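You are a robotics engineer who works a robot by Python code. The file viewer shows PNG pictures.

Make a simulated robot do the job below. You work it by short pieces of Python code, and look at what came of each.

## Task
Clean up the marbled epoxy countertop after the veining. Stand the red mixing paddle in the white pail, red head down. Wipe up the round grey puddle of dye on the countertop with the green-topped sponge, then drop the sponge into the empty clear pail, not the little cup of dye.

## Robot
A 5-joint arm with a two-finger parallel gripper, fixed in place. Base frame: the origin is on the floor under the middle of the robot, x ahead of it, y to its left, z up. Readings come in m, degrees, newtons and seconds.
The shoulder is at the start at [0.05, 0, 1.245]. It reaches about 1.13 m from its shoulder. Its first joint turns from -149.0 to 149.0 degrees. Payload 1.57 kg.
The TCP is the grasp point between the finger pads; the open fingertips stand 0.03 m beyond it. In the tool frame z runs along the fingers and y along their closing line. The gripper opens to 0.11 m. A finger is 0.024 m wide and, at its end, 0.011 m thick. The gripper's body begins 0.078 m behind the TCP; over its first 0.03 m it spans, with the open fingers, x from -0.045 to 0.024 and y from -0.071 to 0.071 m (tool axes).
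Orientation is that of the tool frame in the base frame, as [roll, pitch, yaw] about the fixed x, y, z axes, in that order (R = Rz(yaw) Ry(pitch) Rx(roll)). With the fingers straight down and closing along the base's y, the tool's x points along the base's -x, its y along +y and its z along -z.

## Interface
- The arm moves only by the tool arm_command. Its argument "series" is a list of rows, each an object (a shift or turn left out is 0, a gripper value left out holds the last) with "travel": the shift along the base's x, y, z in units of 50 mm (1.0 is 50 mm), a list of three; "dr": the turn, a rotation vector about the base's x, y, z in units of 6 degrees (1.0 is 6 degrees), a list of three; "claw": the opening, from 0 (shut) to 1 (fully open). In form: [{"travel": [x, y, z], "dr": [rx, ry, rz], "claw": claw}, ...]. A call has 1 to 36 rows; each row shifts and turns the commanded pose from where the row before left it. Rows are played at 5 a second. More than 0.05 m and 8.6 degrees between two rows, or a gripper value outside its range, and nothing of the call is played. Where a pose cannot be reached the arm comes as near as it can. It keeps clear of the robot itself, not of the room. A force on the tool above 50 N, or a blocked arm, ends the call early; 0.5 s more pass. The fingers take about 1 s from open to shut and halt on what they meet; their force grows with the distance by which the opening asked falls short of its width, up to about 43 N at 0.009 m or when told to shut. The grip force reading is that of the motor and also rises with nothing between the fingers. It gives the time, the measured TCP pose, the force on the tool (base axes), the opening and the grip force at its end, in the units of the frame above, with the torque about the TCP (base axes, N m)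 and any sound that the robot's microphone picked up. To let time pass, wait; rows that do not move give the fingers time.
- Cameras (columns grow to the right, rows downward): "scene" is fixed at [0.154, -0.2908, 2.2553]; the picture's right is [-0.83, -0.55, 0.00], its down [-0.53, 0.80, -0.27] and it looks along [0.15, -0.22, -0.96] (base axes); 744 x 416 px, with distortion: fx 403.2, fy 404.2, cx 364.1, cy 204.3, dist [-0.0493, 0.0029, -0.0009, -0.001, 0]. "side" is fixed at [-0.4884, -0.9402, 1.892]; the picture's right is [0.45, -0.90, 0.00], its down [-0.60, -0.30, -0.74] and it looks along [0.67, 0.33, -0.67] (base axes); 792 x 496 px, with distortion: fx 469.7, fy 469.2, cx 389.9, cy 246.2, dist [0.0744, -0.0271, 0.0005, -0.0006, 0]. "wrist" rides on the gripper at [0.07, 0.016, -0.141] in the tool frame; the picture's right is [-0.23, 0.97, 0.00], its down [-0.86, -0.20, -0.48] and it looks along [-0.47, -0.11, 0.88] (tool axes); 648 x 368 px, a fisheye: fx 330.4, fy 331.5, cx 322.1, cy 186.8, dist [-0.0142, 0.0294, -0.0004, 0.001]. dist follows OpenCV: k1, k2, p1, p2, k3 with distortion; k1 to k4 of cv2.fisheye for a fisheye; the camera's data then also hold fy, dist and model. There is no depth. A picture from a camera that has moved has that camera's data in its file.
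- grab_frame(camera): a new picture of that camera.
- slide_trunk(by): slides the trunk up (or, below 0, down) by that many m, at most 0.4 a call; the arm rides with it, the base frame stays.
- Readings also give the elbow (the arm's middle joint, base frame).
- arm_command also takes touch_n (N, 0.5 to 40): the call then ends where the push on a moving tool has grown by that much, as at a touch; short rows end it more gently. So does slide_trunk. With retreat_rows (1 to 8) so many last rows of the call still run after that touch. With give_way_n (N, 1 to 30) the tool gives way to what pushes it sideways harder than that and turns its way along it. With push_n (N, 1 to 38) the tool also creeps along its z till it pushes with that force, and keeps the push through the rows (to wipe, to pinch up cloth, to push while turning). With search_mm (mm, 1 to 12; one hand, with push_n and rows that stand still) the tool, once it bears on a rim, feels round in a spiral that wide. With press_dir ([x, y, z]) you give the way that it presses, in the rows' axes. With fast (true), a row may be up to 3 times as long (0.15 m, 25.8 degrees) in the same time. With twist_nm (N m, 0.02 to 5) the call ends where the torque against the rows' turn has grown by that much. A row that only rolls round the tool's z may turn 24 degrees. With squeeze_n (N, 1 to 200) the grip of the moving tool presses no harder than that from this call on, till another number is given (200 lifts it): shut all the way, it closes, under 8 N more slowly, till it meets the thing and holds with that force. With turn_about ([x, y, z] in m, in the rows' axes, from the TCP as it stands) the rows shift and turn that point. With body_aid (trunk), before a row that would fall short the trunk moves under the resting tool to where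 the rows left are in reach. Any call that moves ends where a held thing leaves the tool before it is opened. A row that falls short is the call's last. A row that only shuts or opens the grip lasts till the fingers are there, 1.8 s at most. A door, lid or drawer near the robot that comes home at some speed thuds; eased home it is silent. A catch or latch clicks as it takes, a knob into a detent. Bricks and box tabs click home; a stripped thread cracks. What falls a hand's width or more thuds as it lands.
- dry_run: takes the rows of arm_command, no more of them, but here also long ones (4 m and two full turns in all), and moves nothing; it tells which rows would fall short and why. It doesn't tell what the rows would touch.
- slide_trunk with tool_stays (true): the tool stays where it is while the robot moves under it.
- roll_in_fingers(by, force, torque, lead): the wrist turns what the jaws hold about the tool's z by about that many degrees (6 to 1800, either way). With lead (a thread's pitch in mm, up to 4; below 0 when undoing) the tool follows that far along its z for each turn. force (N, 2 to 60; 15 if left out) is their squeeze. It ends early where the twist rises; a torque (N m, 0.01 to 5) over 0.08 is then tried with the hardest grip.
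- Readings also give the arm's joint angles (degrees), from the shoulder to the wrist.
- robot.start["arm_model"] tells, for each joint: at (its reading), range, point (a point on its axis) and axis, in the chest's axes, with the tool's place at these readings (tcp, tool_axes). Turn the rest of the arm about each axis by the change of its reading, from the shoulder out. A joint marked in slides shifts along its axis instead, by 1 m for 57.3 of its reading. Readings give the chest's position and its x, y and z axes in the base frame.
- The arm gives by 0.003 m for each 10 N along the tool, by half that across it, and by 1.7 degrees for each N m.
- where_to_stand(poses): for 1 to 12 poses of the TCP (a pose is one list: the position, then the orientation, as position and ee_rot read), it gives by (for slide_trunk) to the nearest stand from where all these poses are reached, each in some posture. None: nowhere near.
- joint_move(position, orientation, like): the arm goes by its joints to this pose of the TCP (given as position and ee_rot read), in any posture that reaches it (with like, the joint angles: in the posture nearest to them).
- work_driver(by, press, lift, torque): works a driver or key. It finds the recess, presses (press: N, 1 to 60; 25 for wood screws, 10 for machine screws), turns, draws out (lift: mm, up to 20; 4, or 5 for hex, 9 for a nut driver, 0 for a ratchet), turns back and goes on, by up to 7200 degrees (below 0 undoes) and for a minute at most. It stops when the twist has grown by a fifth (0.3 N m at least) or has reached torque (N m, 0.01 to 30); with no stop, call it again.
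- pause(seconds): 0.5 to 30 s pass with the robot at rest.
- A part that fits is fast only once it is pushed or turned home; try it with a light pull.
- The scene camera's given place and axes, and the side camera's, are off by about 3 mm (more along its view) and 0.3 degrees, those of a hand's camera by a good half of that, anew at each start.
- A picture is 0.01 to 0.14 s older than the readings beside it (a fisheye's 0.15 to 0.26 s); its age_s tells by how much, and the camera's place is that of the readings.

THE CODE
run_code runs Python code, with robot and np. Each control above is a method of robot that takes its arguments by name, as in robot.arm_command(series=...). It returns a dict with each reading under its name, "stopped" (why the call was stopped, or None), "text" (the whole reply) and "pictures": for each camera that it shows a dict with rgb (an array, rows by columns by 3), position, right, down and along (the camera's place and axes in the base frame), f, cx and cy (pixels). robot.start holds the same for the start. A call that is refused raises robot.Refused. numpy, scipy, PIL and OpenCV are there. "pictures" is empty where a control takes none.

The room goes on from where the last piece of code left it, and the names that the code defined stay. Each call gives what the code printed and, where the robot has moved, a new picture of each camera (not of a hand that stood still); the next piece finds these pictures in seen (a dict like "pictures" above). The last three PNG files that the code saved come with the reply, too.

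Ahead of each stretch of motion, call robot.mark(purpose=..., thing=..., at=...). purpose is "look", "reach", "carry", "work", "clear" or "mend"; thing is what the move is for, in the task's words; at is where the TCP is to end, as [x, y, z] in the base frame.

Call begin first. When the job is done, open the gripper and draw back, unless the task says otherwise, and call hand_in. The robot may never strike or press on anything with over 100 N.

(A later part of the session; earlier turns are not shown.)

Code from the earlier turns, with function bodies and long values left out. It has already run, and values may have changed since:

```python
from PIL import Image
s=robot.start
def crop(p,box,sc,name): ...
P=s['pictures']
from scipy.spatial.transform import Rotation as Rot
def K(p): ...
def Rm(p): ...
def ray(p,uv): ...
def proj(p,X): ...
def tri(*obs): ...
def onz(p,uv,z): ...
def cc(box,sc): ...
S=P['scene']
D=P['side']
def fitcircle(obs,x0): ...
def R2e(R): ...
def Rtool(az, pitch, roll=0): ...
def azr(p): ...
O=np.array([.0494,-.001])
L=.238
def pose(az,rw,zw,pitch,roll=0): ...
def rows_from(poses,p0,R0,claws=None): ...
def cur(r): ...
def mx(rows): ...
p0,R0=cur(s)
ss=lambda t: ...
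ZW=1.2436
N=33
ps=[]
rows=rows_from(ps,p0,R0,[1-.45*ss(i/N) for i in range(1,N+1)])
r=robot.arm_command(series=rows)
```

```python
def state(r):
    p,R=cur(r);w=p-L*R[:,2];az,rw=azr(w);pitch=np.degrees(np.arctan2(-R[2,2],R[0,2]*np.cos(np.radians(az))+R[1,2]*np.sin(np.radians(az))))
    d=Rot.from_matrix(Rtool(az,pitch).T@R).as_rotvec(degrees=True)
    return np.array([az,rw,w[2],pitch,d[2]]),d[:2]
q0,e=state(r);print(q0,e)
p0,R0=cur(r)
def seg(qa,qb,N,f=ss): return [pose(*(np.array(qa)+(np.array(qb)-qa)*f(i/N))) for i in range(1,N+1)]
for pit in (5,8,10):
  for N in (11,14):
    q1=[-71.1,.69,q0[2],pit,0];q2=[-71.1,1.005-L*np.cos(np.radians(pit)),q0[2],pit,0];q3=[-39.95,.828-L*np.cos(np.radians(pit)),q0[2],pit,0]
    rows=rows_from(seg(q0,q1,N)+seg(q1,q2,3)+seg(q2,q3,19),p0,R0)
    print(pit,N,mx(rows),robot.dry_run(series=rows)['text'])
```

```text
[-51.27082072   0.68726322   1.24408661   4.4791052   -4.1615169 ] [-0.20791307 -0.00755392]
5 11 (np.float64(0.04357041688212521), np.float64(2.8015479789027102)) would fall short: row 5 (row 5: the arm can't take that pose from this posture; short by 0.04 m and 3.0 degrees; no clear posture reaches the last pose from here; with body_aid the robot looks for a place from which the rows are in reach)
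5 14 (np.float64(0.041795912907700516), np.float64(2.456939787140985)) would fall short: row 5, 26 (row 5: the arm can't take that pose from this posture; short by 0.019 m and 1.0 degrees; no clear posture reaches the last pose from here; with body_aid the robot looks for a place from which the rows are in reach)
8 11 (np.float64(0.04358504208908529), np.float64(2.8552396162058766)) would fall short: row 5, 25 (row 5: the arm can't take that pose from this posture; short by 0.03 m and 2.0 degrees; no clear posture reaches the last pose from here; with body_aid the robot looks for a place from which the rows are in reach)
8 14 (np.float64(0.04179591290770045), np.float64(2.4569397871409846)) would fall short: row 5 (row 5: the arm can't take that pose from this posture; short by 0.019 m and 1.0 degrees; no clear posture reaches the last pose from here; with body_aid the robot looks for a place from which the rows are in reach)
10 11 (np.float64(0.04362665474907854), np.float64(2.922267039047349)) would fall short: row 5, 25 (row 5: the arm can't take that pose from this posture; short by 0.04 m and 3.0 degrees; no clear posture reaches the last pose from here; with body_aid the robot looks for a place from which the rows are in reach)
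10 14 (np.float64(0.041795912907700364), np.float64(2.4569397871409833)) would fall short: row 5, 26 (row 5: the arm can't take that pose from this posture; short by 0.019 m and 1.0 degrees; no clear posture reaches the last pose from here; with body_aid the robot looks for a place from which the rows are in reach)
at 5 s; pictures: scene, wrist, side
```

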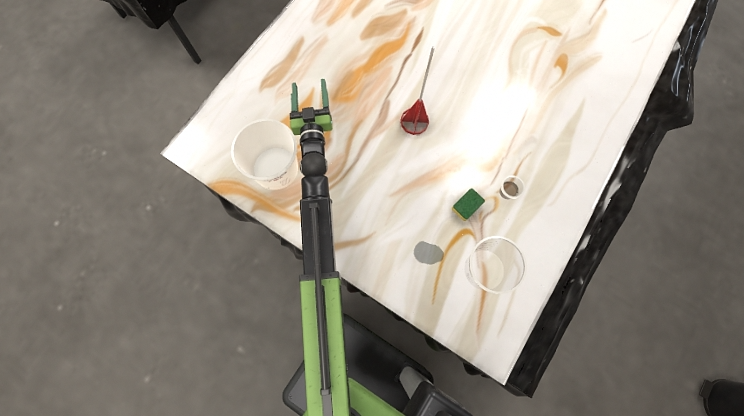

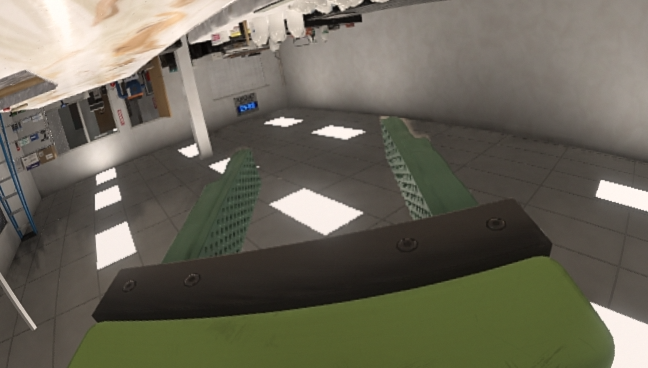

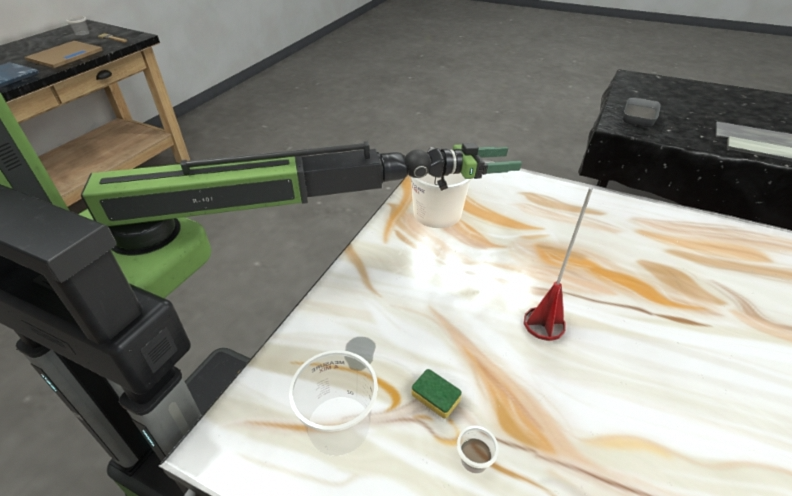

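```python
def trap(t,a=.25):
    t=np.clip(t,0,1);v=1/(1-a)
    return v*t*t/(2*a) if t<a else (1-v*(1-t)**2/(2*a) if t>1-a else v*(t-a/2))
for pit in (0,5,10):
 for dz in (-.001,0,.001,.002):
  for N in (11,15,20):
    q1=[-71.1,.69,q0[2]+dz,pit,0]
    qa=q0.copy();qa[2]+=dz
    rows=rows_from(seg(qa,q1,N,trap),p0,R0)
    print(pit,dz,N,round(mx(rows)[0],3),robot.dry_run(series=rows)['text'][:135])
```

```text
0 -0.001 11 0.039 would fall short: row 3 (row 3: the arm can't take that pose from this posture; short by 0.012 m and 1.0 degrees; no clear posture reac
0 -0.001 15 0.029 would fall short: row 3 (row 3: the arm can't take that pose from this posture; short by 0.01 m and 1.0 degrees; no clear posture reach
0 -0.001 20 0.021 would fall short: row 3 (row 3: the arm can't take that pose from this posture; short by 0.012 m and 1.0 degrees; no clear posture reac
0 0 11 0.039 would fall short: row 5 (row 5: the arm can't take that pose from this posture; short by 0.027 m and 2.0 degrees; no clear posture reac
0 0 15 0.029 would fall short: row 5 (row 5: the arm can't take that pose from this posture; short by 0.018 m and 1.0 degrees; no clear posture reac
0 0 20 0.021 would fall short: row 5 (row 5: the arm can't take that pose from this posture; short by 0.018 m and 1.0 degrees; no clear posture reac
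0 0.001 11 0.039 would fall short: row 5 (row 5: the arm can't take that pose from this posture; short by 0.009 m and 1.0 degrees; no clear posture reac
0 0.001 15 0.029 every row is in reach
0 0.001 20 0.021 would fall short: row 9 (row 9: the arm can't take that pose from this posture; short by 0.011 m and 1.0 degrees; no clear posture reac
0 0.002 11 0.039 every row is in reach
0 0.002 15 0.029 every row is in reach
0 0.002 20 0.021 every row is in reach
5 -0.001 11 0.039 would fall short: row 3 (row 3: the arm can't take that pose from this posture; short by 0.013 m and 1.0 degrees; no clear posture reac
5 -0.001 15 0.029 would fall short: row 3 (row 3: the arm can't take that pose from this posture; short by 0.01 m and 1.0 degrees; no clear posture reach
5 -0.001 20 0.021 would fall short: row 3 (row 3: the arm can't take that pose from this posture; short by 0.012 m and 1.0 degrees; no clear posture reac
5 0 11 0.039 would fall short: row 5 (row 5: the arm can't take that pose from this posture; short by 0.028 m and 2.0 degrees; no clear posture reac
5 0 15 0.029 would fall short: row 5 (row 5: the arm can't take that pose from this posture; short by 0.018 m and 1.0 degrees; no clear posture reac
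5 0 20 0.021 would fall short: row 5 (row 5: the arm can't take that pose from this posture; short by 0.009 m and 1.0 degrees; no clear posture reac
5 0.001 11 0.039 would fall short: row 5 (row 5: the arm can't take that pose from this posture; short by 0.01 m and 1.0 degrees; no clear posture reach
5 0.001 15 0.029 would fall short: row 6 (row 6: the arm can't take that pose from this posture; short by 0.01 m and 1.0 degrees; no clear posture reach
5 0.001 20 0.021 every row is in reach
5 0.002 11 0.039 every row is in reach
5 0.002 15 0.029 every row is in reach
5 0.002 20 0.021 every row is in reach
10 -0.001 11 0.039 would fall short: row 3 (row 3: the arm can't take that pose from this posture; short by 0.013 m and 1.0 degrees; no clear posture reac
10 -0.001 15 0.029 would fall short: row 3 (row 3: the arm can't take that pose from this posture; short by 0.011 m and 1.0 degrees; no clear posture reac
10 -0.001 20 0.021 would fall short: row 3 (row 3: the arm can't take that pose from this posture; short by 0.012 m and 1.0 degrees; no clear posture reac
10 0 11 0.039 would fall short: row 5 (row 5: the arm can't take that pose from this posture; short by 0.037 m and 3.0 degrees; no clear posture reac
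10 0 15 0.029 would fall short: row 5 (row 5: the arm can't take that pose from this posture; short by 0.018 m and 1.0 degrees; no clear posture reac
10 0 20 0.021 would fall short: row 5 (row 5: the arm can't take that pose from this posture; short by 0.018 m and 1.0 degrees; no clear posture reac
10 0.001 11 0.039 would fall short: row 5 (row 5: the arm can't take that pose from this posture; short by 0.01 m and 1.0 degrees; no clear posture reach
10 0.001 15 0.029 would fall short: row 6 (row 6: the arm can't take that pose from this posture; short by 0.019 m and 1.0 degrees; no clear posture reac
10 0.001 20 0.021 would fall short: row 6 (row 6: the arm can't take that pose from this posture; short by 0.011 m and 1.0 degrees; no clear posture reac
10 0.002 11 0.039 every row is in reach
10 0.002 15 0.029 every row is in reach
10 0.002 20 0.021 every row is in reach
at 5 s; pictures: scene, wrist, side
```

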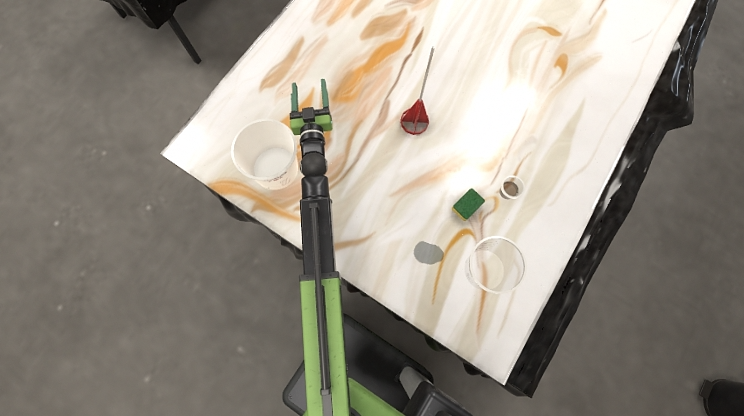

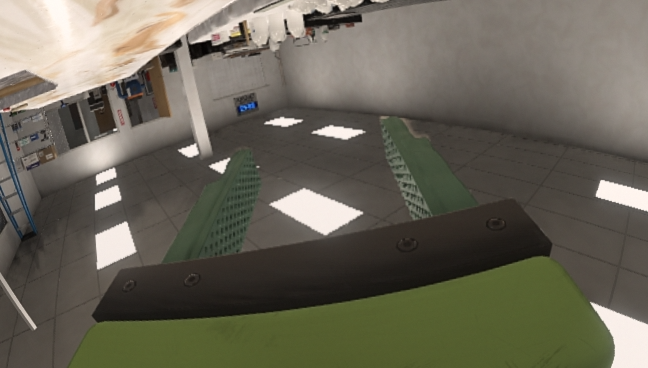

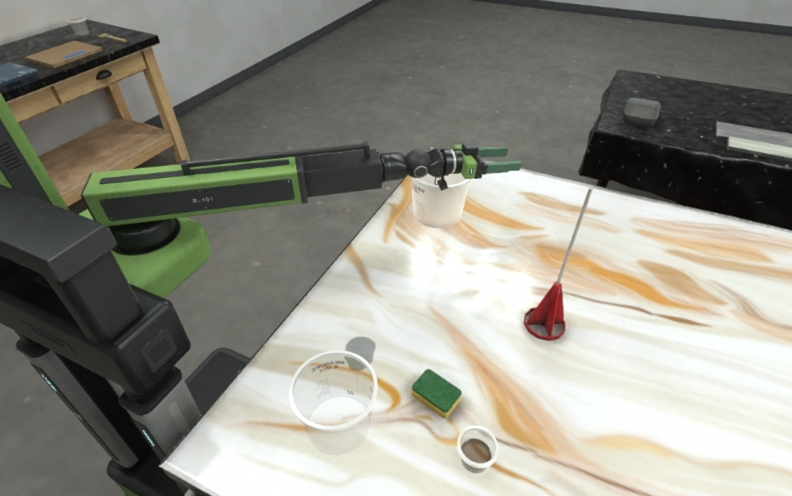

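```python
def plan(ps,claws=None,dzs=(-.004,-.003,-.002,-.001,0,.001,.002,.003,.004,.005,.006),show=True):
    p0,R0=cur(r);ok=[]
    for dz in dzs:
        rows=rows_from([(p+[0,0,dz],R) for p,R in ps],p0,R0,claws)
        t=robot.dry_run(series=rows)['text']
        if t.startswith('every'): ok.append(dz)
    if show: print('ok dz',ok,mx(rows))
    if not ok: print(t);return None
    dz=ok[len(ok)//2] if len(ok)%2 else min(ok[len(ok)//2-1:len(ok)//2+1],key=abs)
    return rows_from([(p+[0,0,dz],R) for p,R in ps],p0,R0,claws)
q1=[-71.1,.705,q0[2],5,0]
rows=plan(seg(q0,q1,12,trap),[.66-.16*i/12 for i in range(1,13)])
r=robot.arm_command(series=rows);print(r['text'],state(r))
```

```text
ok dz [-0.001, 0, 0.001, 0.002, 0.003, 0.004, 0.005] (np.float64(0.036128392408695094), np.float64(2.290171309735171))
clock: 8.2
position: [0.3552, -0.8945, 1.2224]
ee_rot: [178.1, 84.7, 107.1]
contact_force: [0.2, 0.1, 0.4]
wrist_torque: [-0.02, -0.02, -0.01]
finger_gap: 0.0547
finger_force: 0.0
joint angles: [71.1, 0.0, 0.0, 10.8, 0.0, -5.3, 0.1]
elbow: [0.2449, -0.5743, 1.2426]
joints allow a turn about the tool's z of: [0.0, 0.0]
trunk travel left (down, up): [-0.74, 0.23]
chest position: [-0.0008, -0.001, 1.2449]
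chest axes: [[1.0, 0.0, 0.0002], [0.0, 1.0, 0.0], [-0.0002, 0.0, 1.0]] (array([-71.14492329,   0.70739826,   1.24437211,   5.29709661,
         0.16209281]), array([-0.1524214,  0.0002156]))
at 8 s; pictures: scene, wrist, side
```

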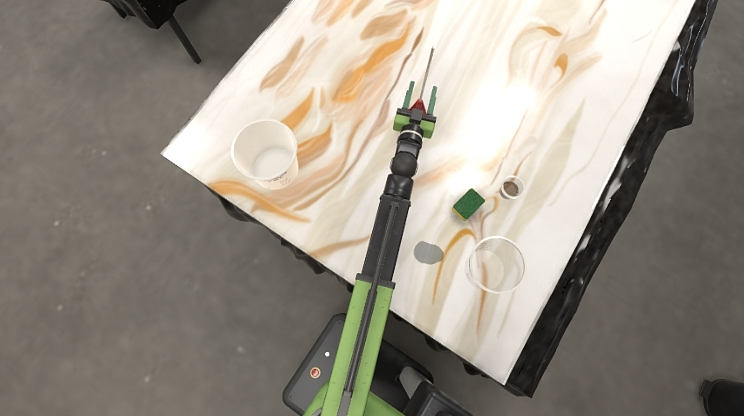

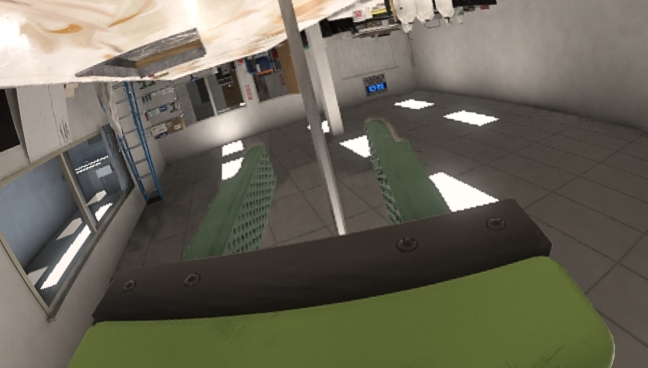

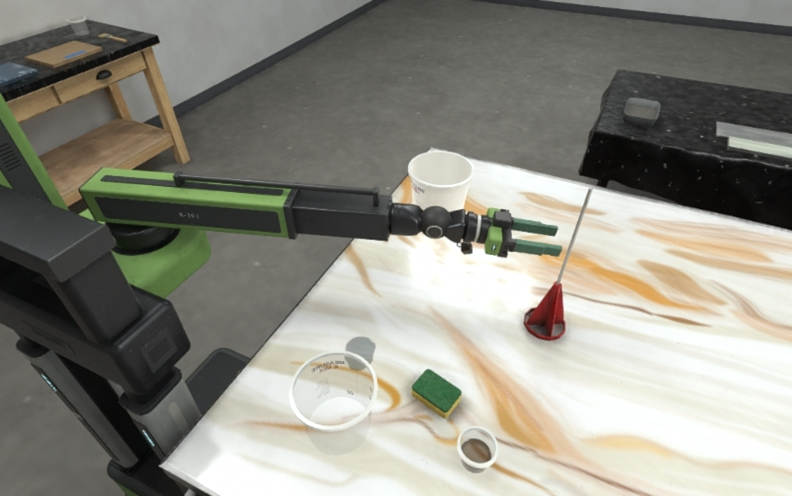

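```python
from PIL import ImageDraw
def ov(p,box,sc,name,pts=(),lines=()):
    im=Image.fromarray(p['rgb']).crop(box); im=im.resize((im.width*sc,im.height*sc),Image.BICUBIC);d=ImageDraw.Draw(im)
    f=lambda X:(proj(p,X)-box[:2]+.5)*sc-.5
    if len(pts):
        for u in f(pts): d.ellipse([u[0]-3,u[1]-3,u[0]+3,u[1]+3],outline=(255,0,255))
    for l in lines: d.line([tuple(u) for u in f(l)],fill=(0,160,255))
    im.save(name)
p,R=cur(r);g=r['finger_gap']/2
pts=[p+R@[0,sy*g,.03] for sy in(-1,1)]+[p]
rod=[[.375,-.952,z] for z in np.linspace(1.09,1.355,20)]
ov(seen['wrist'],(200,0,460,260),4,'a.png',pts,[rod]);ov(seen['side'],(490,180,610,300),8,'b.png',pts,[rod]);ov(seen['scene'],(380,40,470,140),9,'c.png',pts,[rod])
```

```text
at 8 s; pictures: a.png, b.png, c.png
```

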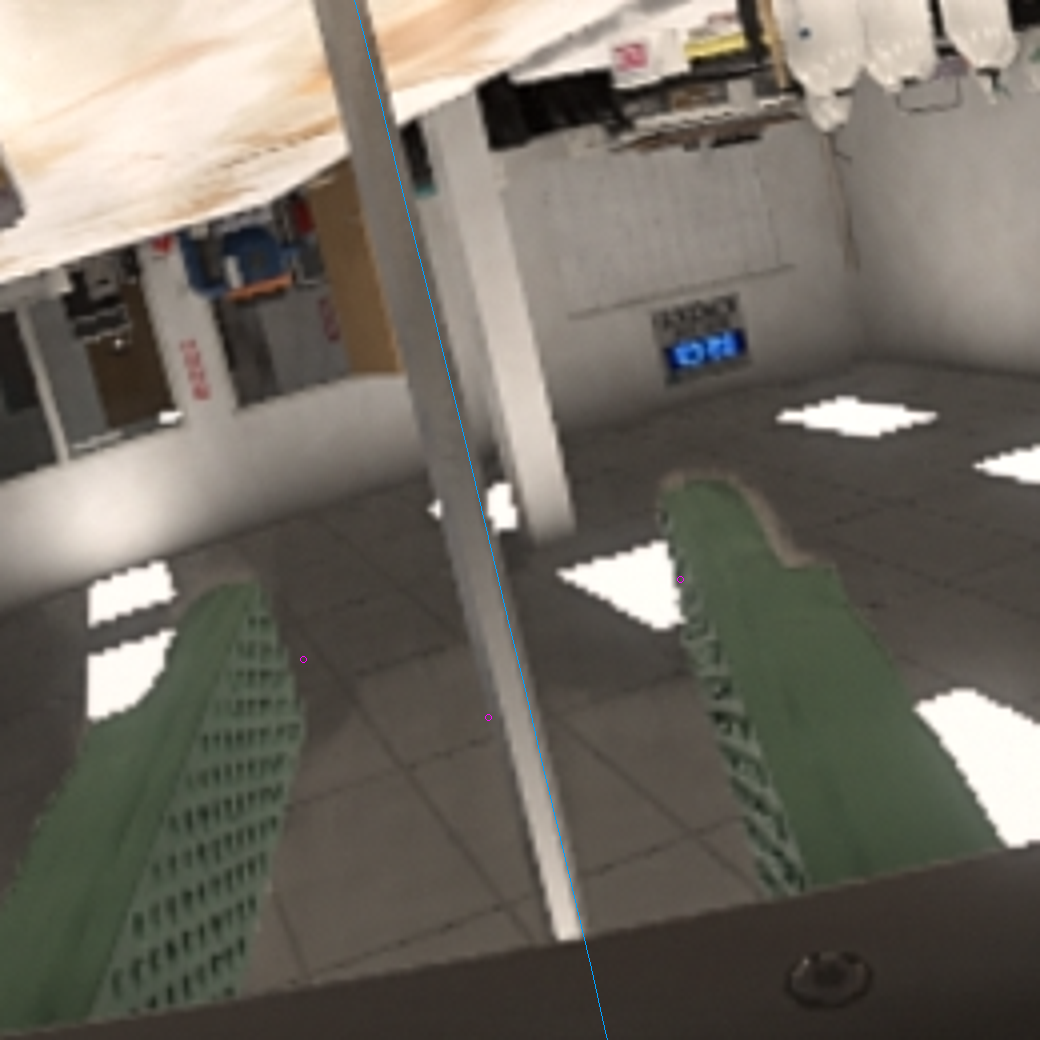

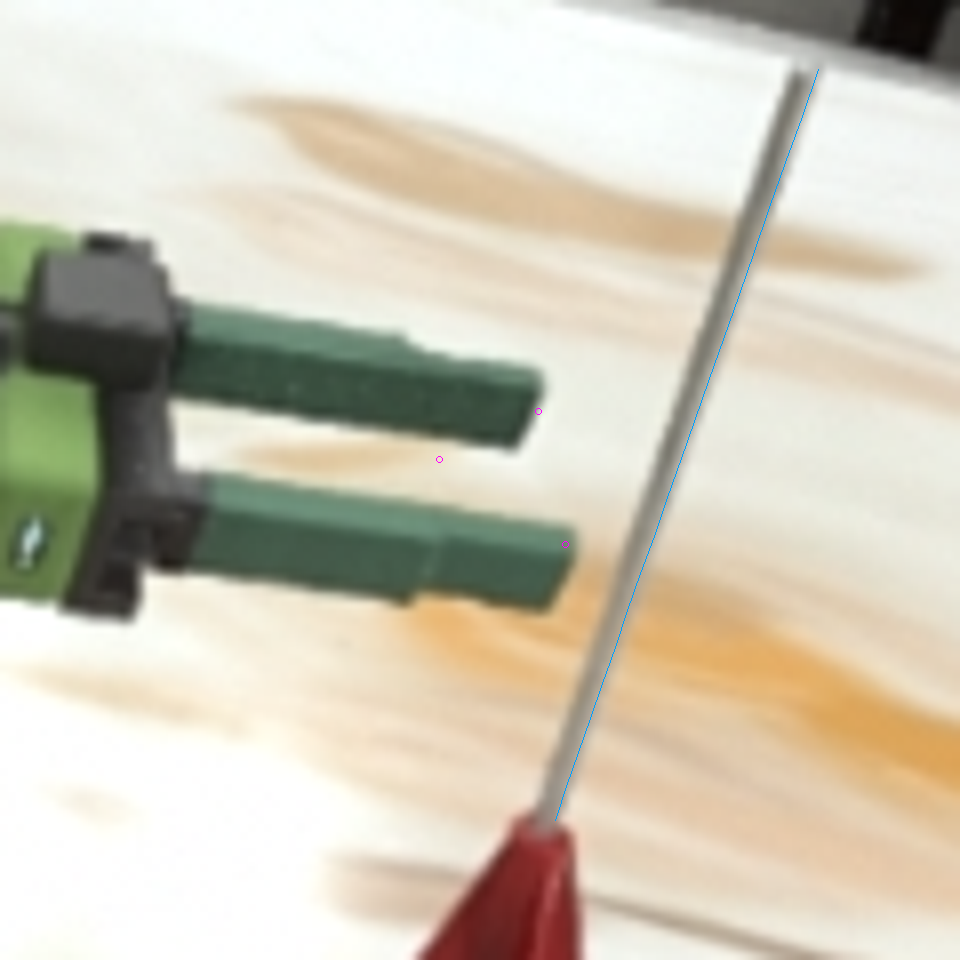

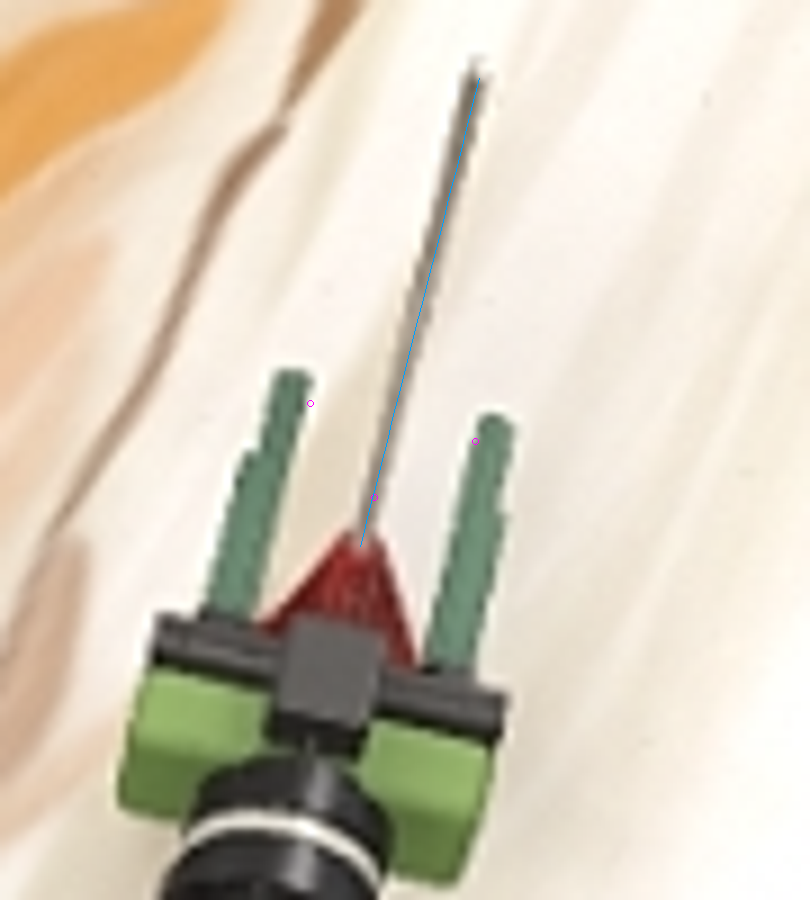

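```python
q0,_=state(r)
q1=[-71.17,1.004-L*np.cos(np.radians(q0[3])),q0[2],q0[3],0]
ps=seg(q0,q1,5);ps+= [ps[-1]]*2
rows=plan(ps,[.48,.45,.4,.33,.25,0,0])
r=robot.arm_command(series=rows);print(r['text'],state(r))
```

```text
ok dz [-0.001, 0, 0.001, 0.002, 0.003, 0.004, 0.005] (np.float64(0.01764742454165772), np.float64(0.15590641311946557))
clock: 10.6
position: [0.3756, -0.9508, 1.2228]
ee_rot: [178.2, 84.7, 107.4]
contact_force: [-0.5, 0.6, 0.1]
mean force: [-0.11, 0.27, 0.12]
wrist_torque: [0.05, 0.03, 0.0]
finger_gap: 0.0074
finger_force: 42.9
joint angles: [71.1, 0.0, 0.0, 14.2, -0.3, -5.3, 0.5]
elbow: [0.264, -0.6356, 1.2438]
joints allow a turn about the tool's z of: [170.0, -180.0]
trunk travel left (down, up): [-0.74, 0.23]
chest position: [-0.0008, -0.0011, 1.2449]
chest axes: [[1.0, 0.0, 0.0002], [0.0, 1.0, 0.0001], [-0.0002, -0.0001, 1.0]] (array([-71.1236346 ,   0.76727373,   1.24477335,   5.29746538,
         0.13635966]), array([-0.32994264,  0.00039262]))
at 11 s; pictures: scene, wrist, side
```

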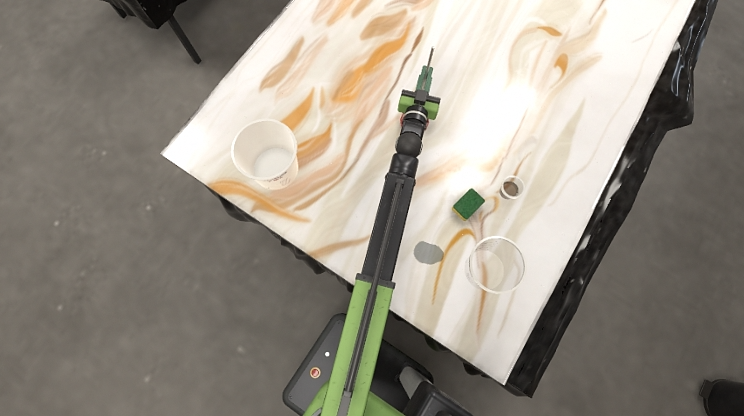

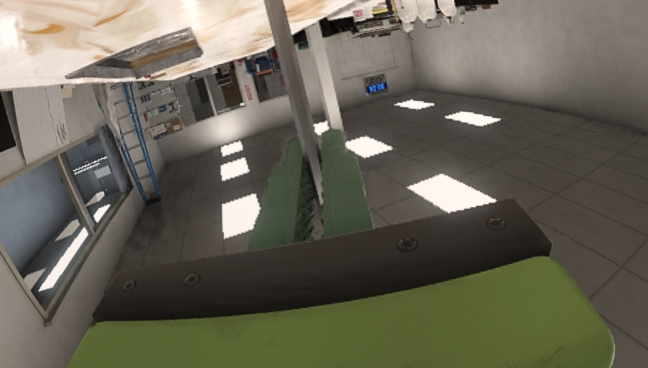

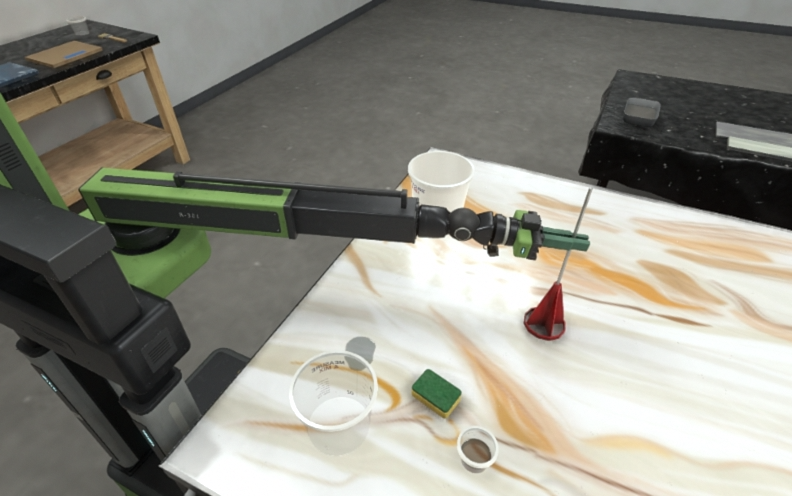

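```python
robot.mark(purpose='carry',thing='red mixing paddle',at=[.684,-.533,1.227])
r=robot.slide_trunk(by=.215);print(r['text'],state(r))
```

```text
clock: 13.4
position: [0.3755, -0.9501, 1.4376]
ee_rot: [177.6, 84.7, 106.5]
contact_force: [-0.5, -0.3, -3.2]
wrist_torque: [-0.02, -0.02, -0.01]
finger_gap: 0.0074
finger_force: 42.9
joint angles: [71.1, 0.0, 0.0, 14.2, -0.8, -5.3, 1.0]
elbow: [0.265, -0.6304, 1.4614]
trunk travel left (down, up): [-0.955, 0.015]
chest position: [0.0, 0.0005, 1.4602]
chest axes: [[1.0, 0.0, 0.0001], [0.0, 1.0, 0.0002], [-0.0001, -0.0002, 1.0]] (array([-71.02183113,   0.76657554,   1.45956492,   5.29534141,
         0.22883929]), array([ 0.06758645, -0.00013497]))
at 13 s; pictures: scene, wrist, side
```

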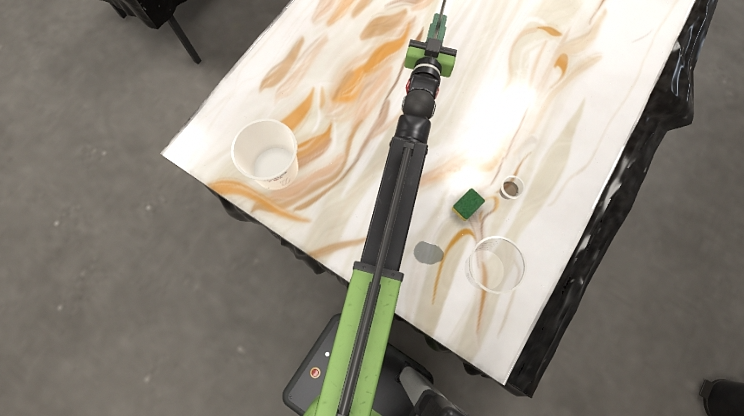

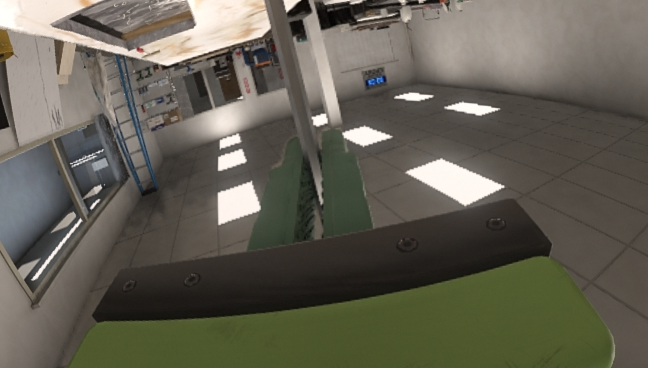

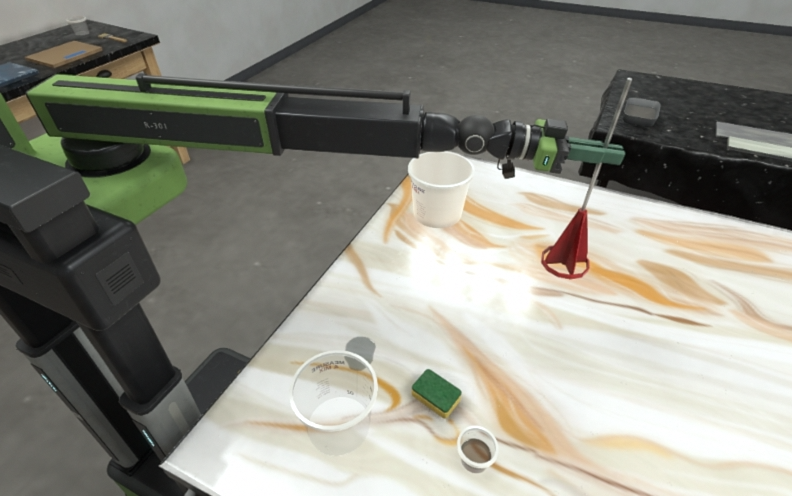

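```python
print(proj(D,[[.3738,-.9513,.941+.215]]))
q0,_=state(r)
az,rr=azr([.6845,-.5326])
q1=[az,rr-L*np.cos(np.radians(q0[3])),q0[2],q0[3],0]
rows=plan(seg(q0,q1,22,lambda t:trap(t,.33)))
r=robot.arm_command(series=rows);print(r['text'],state(r))
def circ(x,y,z,R_): return [[x+R_*np.cos(t),y+R_*np.sin(t),z] for t in np.linspace(0,2*np.pi,40)]
def grab(cam): 
    g=robot.grab_frame(camera=cam);return g['pictures'][cam]
p,R=cur(r)
ls=[circ(p[0],p[1],p[2]-.282,.052),circ(.6843,-.5326,1.1095,.102)]
ov(grab('side'),(380,60,520,240),5,'a.png',[p],ls);ov(grab('scene'),(190,80,330,210),7,'b.png',[p],ls)
```

```text
[[565.6244581  261.91977748]]
ok dz [-0.002, -0.001, 0] (np.float64(0.03702714817977051), np.float64(2.11080888379336))
clock: 18.1
position: [0.6841, -0.533, 1.4369]
ee_rot: [-178.9, 84.7, 141.0]
contact_force: [-0.1, -0.6, -2.9]
wrist_torque: [0.02, 0.0, -0.01]
finger_gap: 0.0074
finger_force: 43.5
joint angles: [40.0, 0.0, 0.0, 4.1, -1.0, -5.3, 0.9]
elbow: [0.4268, -0.318, 1.4591]
joints allow a turn about the tool's z of: [180.0, -180.0]
trunk travel left (down, up): [-0.955, 0.015]
chest position: [0.0001, 0.0007, 1.4599]
chest axes: [[1.0, 0.0, 0.0], [0.0, 1.0, 0.0001], [0.0, -0.0001, 1.0]] (array([-39.91521825,   0.59118961,   1.45888015,   5.2990493 ,
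        -0.08453606]), array([1.88693688e-01, 1.39202566e-04]))
at 18 s; pictures: scene, wrist, side, a.png, b.png
```

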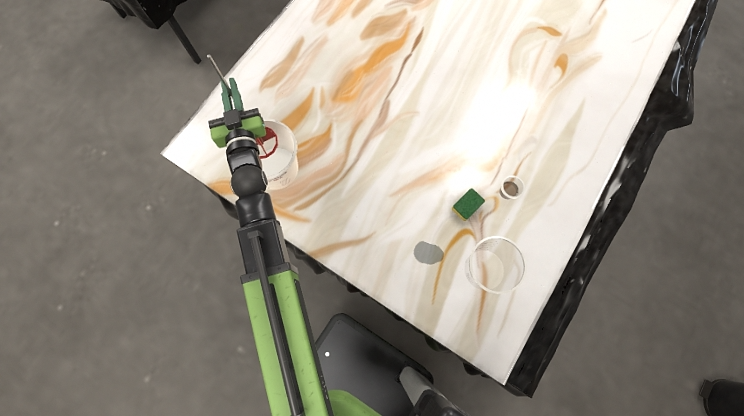

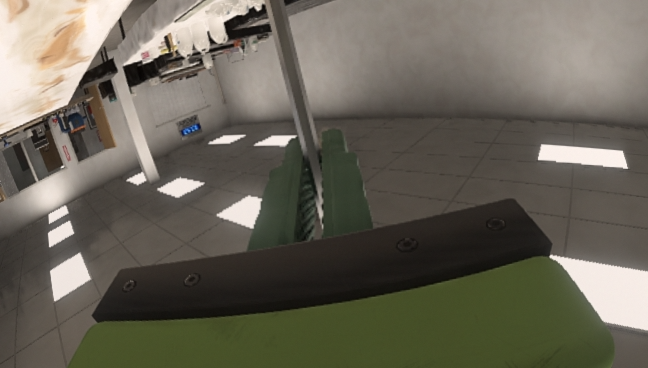

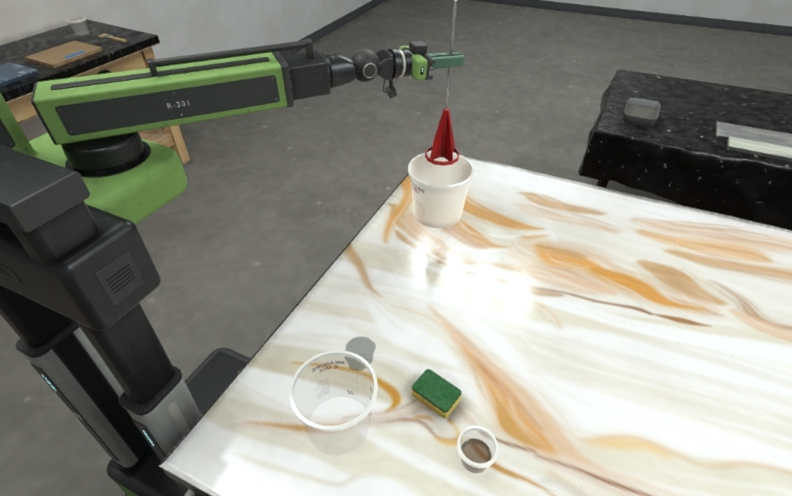

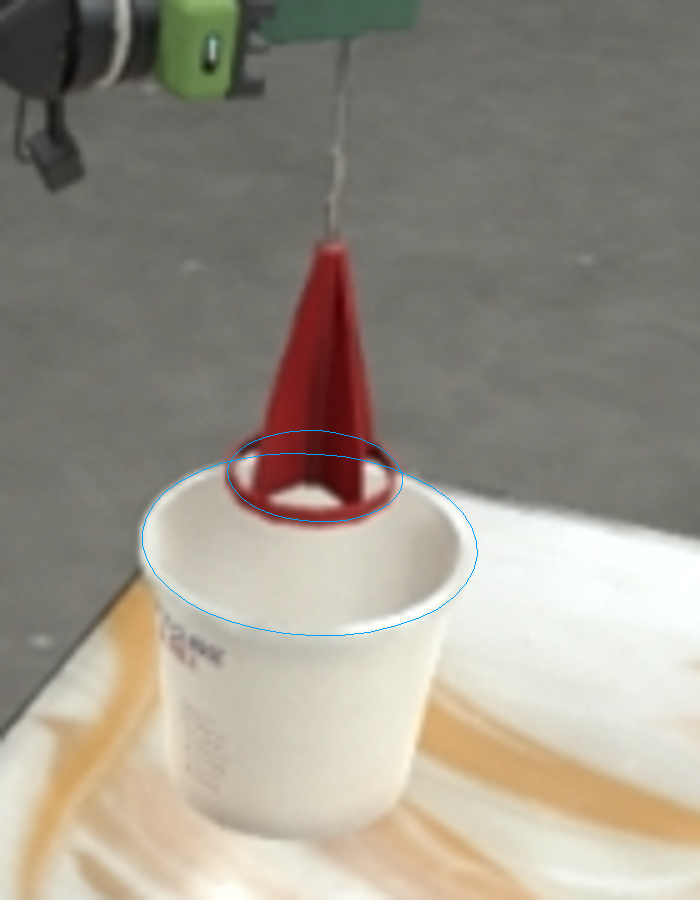

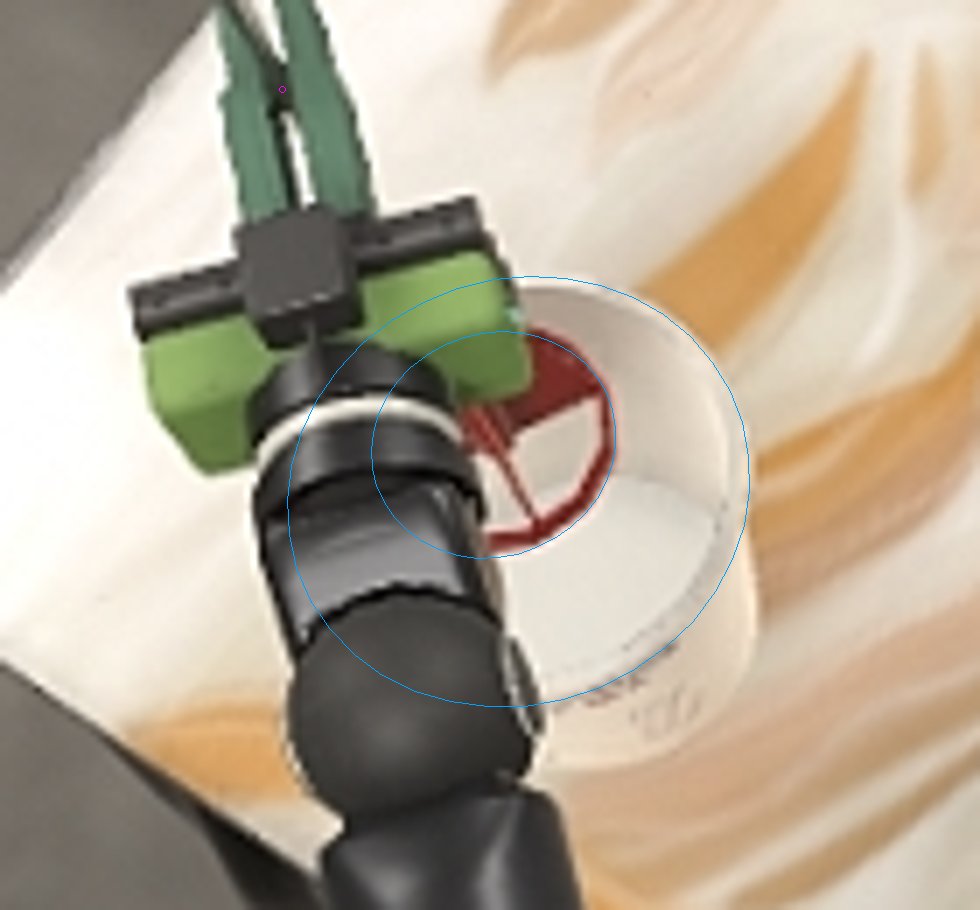

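```python
r=robot.slide_trunk(by=-.195);print(r['text'])
if not r['stopped']:
    r=robot.slide_trunk(by=-.021,touch_n=2.5);print(r['text'],state(r))
```

```text
clock: 20.7
position: [0.6857, -0.533, 1.2441]
ee_rot: [-179.3, 84.8, 140.6]
contact_force: [0.2, -1.0, -2.4]
wrist_torque: [0.0, -0.02, 0.02]
finger_gap: 0.0074
finger_force: 42.6
joint angles: [39.9, 0.0, 0.0, 4.1, -2.2, -5.2, 2.2]
elbow: [0.4291, -0.3147, 1.2641]
trunk travel left (down, up): [-0.76, 0.21]
chest position: [0.0, -0.0, 1.264]
chest axes: [[1.0, 0.0, -0.0001], [0.0, 1.0, 0.0001], [0.0001, -0.0001, 1.0]]
clock: 22.6
position: [0.685, -0.5333, 1.2278]
ee_rot: [-178.8, 84.8, 141.1]
contact_force: [0.2, 0.4, -2.4]
wrist_torque: [0.02, -0.02, 0.02]
finger_gap: 0.0074
finger_force: 42.8
joint angles: [39.9, 0.0, 0.0, 4.1, -2.0, -5.3, 1.9]
elbow: [0.4287, -0.316, 1.2489]
trunk travel left (down, up): [-0.743, 0.227]
chest position: [0.0002, 0.0011, 1.2491]
chest axes: [[1.0, 0.0, 0.0001], [0.0, 1.0, 0.0], [-0.0001, 0.0, 1.0]]
stopped: the force on the tool changed by as much as was asked; the commanded pose is now the measured one (array([-39.88149206,   0.59203444,   1.24936582,   5.19889574,
        -0.0889514 ]), array([2.22546276e-01, 1.72751224e-04]))
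at 23 s; pictures: scene, wrist, side
```

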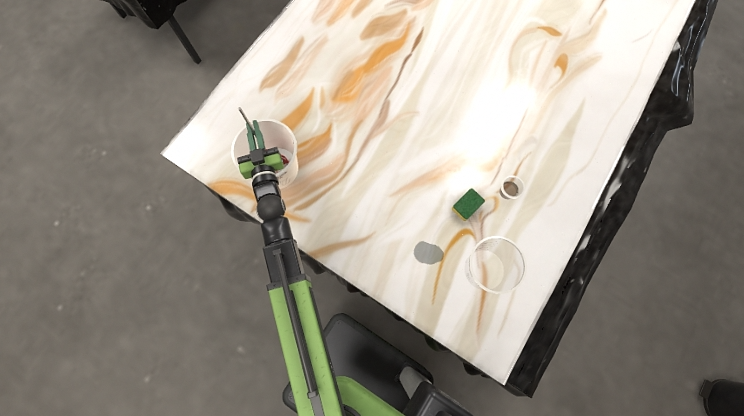

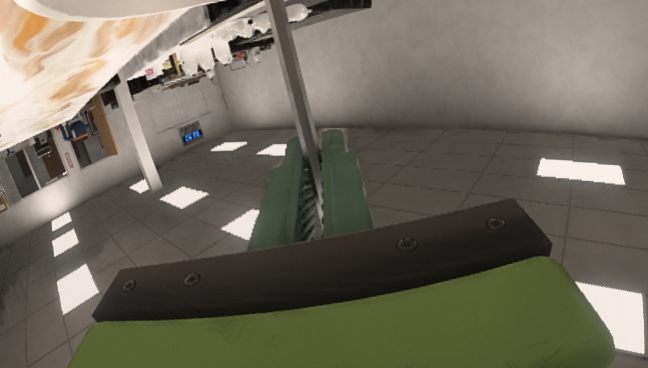

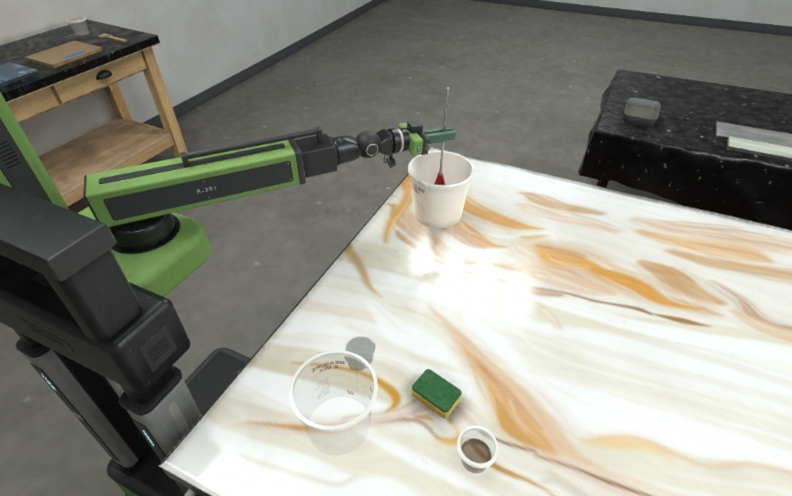

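```python
q0,_=state(r)
q1=q0.copy();q1[1]=.526
ps=[pose(*q0)]*3+seg(q0,q1,5)
rows=plan(ps,[.13,.22,.4,.5,.55,.6,.6,.6],dzs=(-.001,0,.001))
robot.mark(purpose='clear',thing='red mixing paddle',at=ps[-1][0].tolist())
r=robot.arm_command(series=rows);print(r['text'],state(r))
```

```text
ok dz [-0.001, 0, 0.001] (np.float64(0.01954619406165941), np.float64(0.22254632070991187))
clock: 24.8
position: [0.6367, -0.4892, 1.227]
ee_rot: [-179.0, 84.6, 140.9]
contact_force: [-0.8, 0.1, 0.1]
wrist_torque: [0.02, -0.02, -0.02]
finger_gap: 0.0655
finger_force: 0.1
joint angles: [39.8, 0.0, 0.0, 0.4, -3.3, -5.4, 3.2]
elbow: [0.3808, -0.2743, 1.2484]
joints allow a turn about the tool's z of: [180.0, -180.0]
trunk travel left (down, up): [-0.743, 0.227]
chest position: [0.0002, 0.0011, 1.2492]
chest axes: [[1.0, 0.0, 0.0001], [0.0, 1.0, 0.0], [-0.0001, 0.0, 1.0]] (array([-39.56947192,   0.52677801,   1.24939437,   5.39940909,
        -0.04418231]), array([5.32611341e-01, 2.05356927e-04]))
at 25 s; pictures: scene, wrist, side
```

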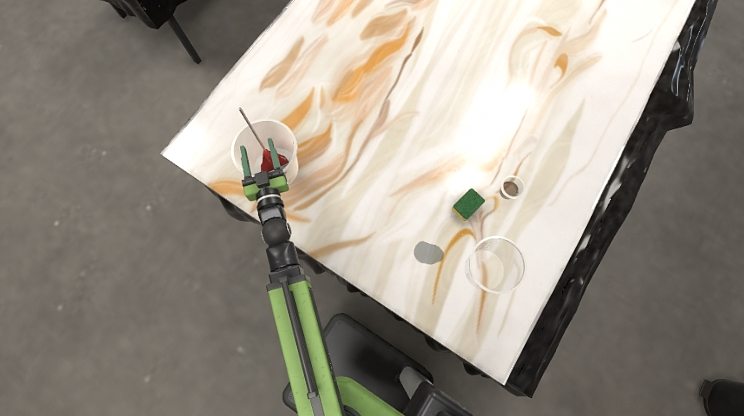

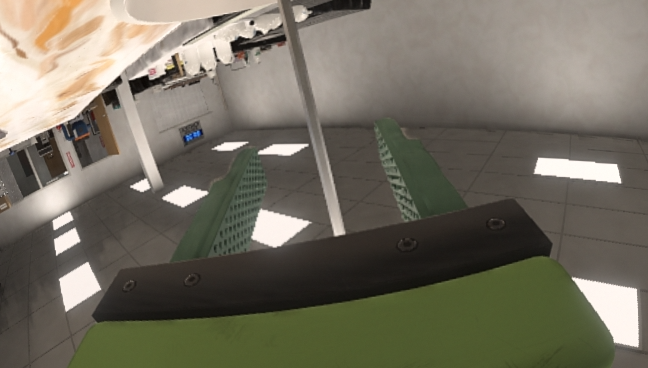

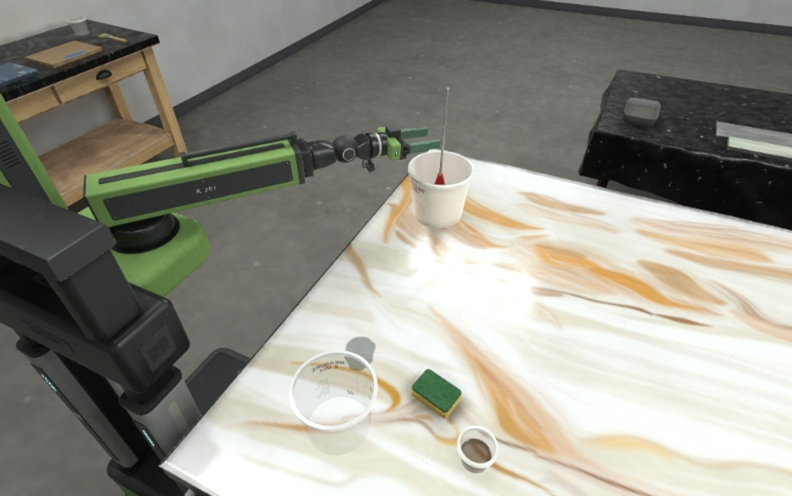

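```python
O=np.array([.050,.001])
q0,_=state(r);print(q0)
sp=np.array([.0615,-.7825]);az,rr=azr(sp)
roll=(az+90)-(-13.4)
N=29;ps=[]
for i in range(1,N+1):
    t=i/N;u=trap((t-.3)/.7,.3)
    pit=q0[3]+(90-q0[3])*u
    rt0=q0[1]+L*np.cos(np.radians(q0[3]));rt=rt0+(rr-rt0)*u
    ps.append(pose(q0[0]+(az-q0[0])*trap(t/.92,.3),rt-L*np.cos(np.radians(pit)),q0[2],pit,roll*u))
for p,R in ps[::2]: print(p.round(3),round(np.hypot(p[0]-.684,p[1]+.533),3))
rows=plan(ps,[.6+.27*ss((i/N-.3)/.5) for i in range(1,N+1)])
robot.mark(purpose='reach',thing='green-topped sponge',at=[.0615,-.7825,.975])
r=robot.arm_command(series=rows);print(r['text'],state(r))
```

```text
[-39.56947192   0.52677801   1.24939437   5.39940909  -0.04418231]
[ 0.637 -0.487  1.227] 0.065
[ 0.626 -0.501  1.227] 0.067
[ 0.602 -0.527  1.227] 0.082
[ 0.564 -0.564  1.227] 0.124
[ 0.511 -0.608  1.227] 0.188
[ 0.453 -0.648  1.216] 0.258
[ 0.392 -0.684  1.19 ] 0.328
[ 0.328 -0.715  1.15 ] 0.399
[ 0.262 -0.74   1.107] 0.47
[ 0.193 -0.759  1.071] 0.54
[ 0.134 -0.77   1.042] 0.599
[ 0.092 -0.776  1.023] 0.639
[ 0.068 -0.779  1.014] 0.663
[ 0.062 -0.78   1.012] 0.669
[ 0.062 -0.781  1.011] 0.669
ok dz [-0.003, -0.002, -0.001, 0] (np.float64(0.04178210309715841), np.float64(6.8690031043538875))
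clock: 28.3
position: [0.3839, -0.6867, 1.1836]
ee_rot: [174.1, 74.0, 110.0]
contact_force: [-0.5, 0.9, 0.4]
wrist_torque: [0.02, 0.0, 0.02]
finger_gap: 0.0755
finger_force: 0.1
joint angles: [64.3, 0.0, 0.0, 0.8, 1.3, -16.0, 0.3]
elbow: [0.2403, -0.391, 1.2505]
out of reach, approached as far as the arm can: row 14 (row 14: the arm can't take that pose from this posture; short by 0.031 m and 4.0 degrees)
joints allow a turn about the tool's z of: [170.0, -170.0]
trunk travel left (down, up): [-0.743, 0.227]
chest position: [0.0001, 0.0011, 1.2493]
chest axes: [[1.0, 0.0, 0.0002], [0.0, 1.0, 0.0], [-0.0002, 0.0, 1.0]] (array([-64.05232395,   0.53405945,   1.24885419,  15.9130715 ,
         1.63668837]), array([-0.18108296,  0.00258655]))
at 28 s; pictures: scene, wrist, side
```

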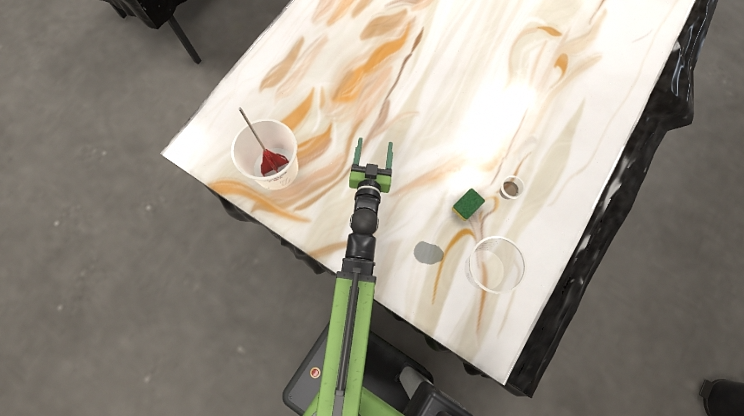

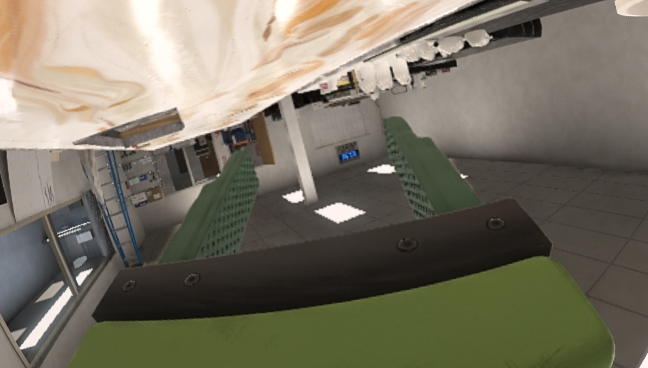

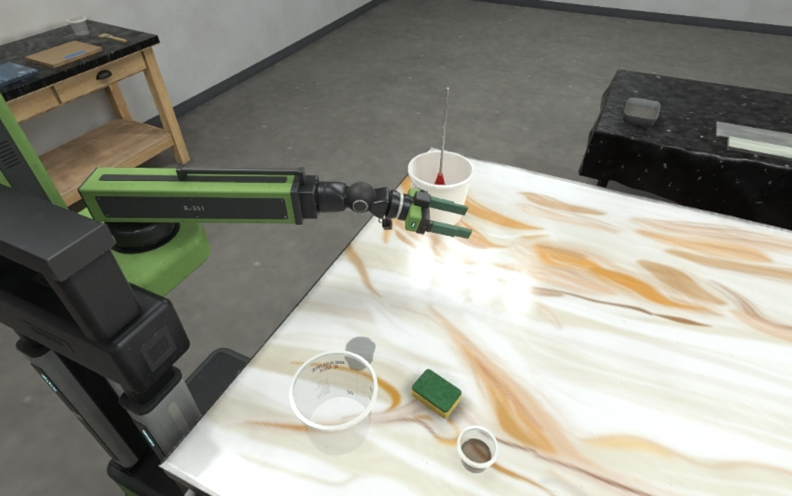

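```python
q0,_=state(r)
N=18;ps=[]
for i in range(1,N+1):
    t=i/N;u=trap(t,.25)
    pit=q0[3]+(90-q0[3])*u
    rt0=q0[1]+L*np.cos(np.radians(q0[3]));rt=rt0+(rr-rt0)*u
    ps.append(pose(q0[0]+(az-q0[0])*trap(t/.92,.25),rt-L*np.cos(np.radians(pit)),q0[2],pit,q0[4]+(roll-q0[4])*u))
rows=plan(ps,[.69+.18*ss(i/N/.7) for i in range(1,N+1)],dzs=tuple(np.arange(-5,6)*.001))
r=robot.arm_command(series=rows);print(r['text'],state(r))
```

```text
ok dz [np.float64(-0.005), np.float64(-0.004)] (np.float64(0.03326217273215378), np.float64(6.2078008497318855))
clock: 30.2
position: [0.3178, -0.7176, 1.1306]
ee_rot: [172.7, 60.2, 102.7]
contact_force: [-0.6, -0.4, 0.0]
wrist_torque: [0.01, -0.01, 0.02]
finger_gap: 0.0836
finger_force: 0.0
joint angles: [69.6, 0.0, 0.0, 2.2, 0.9, -29.6, 3.0]
elbow: [0.2123, -0.4317, 1.2502]
out of reach, approached as far as the arm can: row 5 (row 5: the arm can't take that pose from this posture; short by 0.012 m and 2.0 degrees)
joints allow a turn about the tool's z of: [170.0, -170.0]
trunk travel left (down, up): [-0.743, 0.227]
chest position: [0.0001, 0.0011, 1.249]
chest axes: [[1.0, 0.0, 0.0002], [0.0, 1.0, 0.0], [-0.0002, 0.0, 1.0]] (array([-69.67609743,   0.55815455,   1.24792108,  29.53661958,
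         3.78067051]), array([-0.67289388,  0.02220882]))
at 30 s; pictures: scene, wrist, side
```

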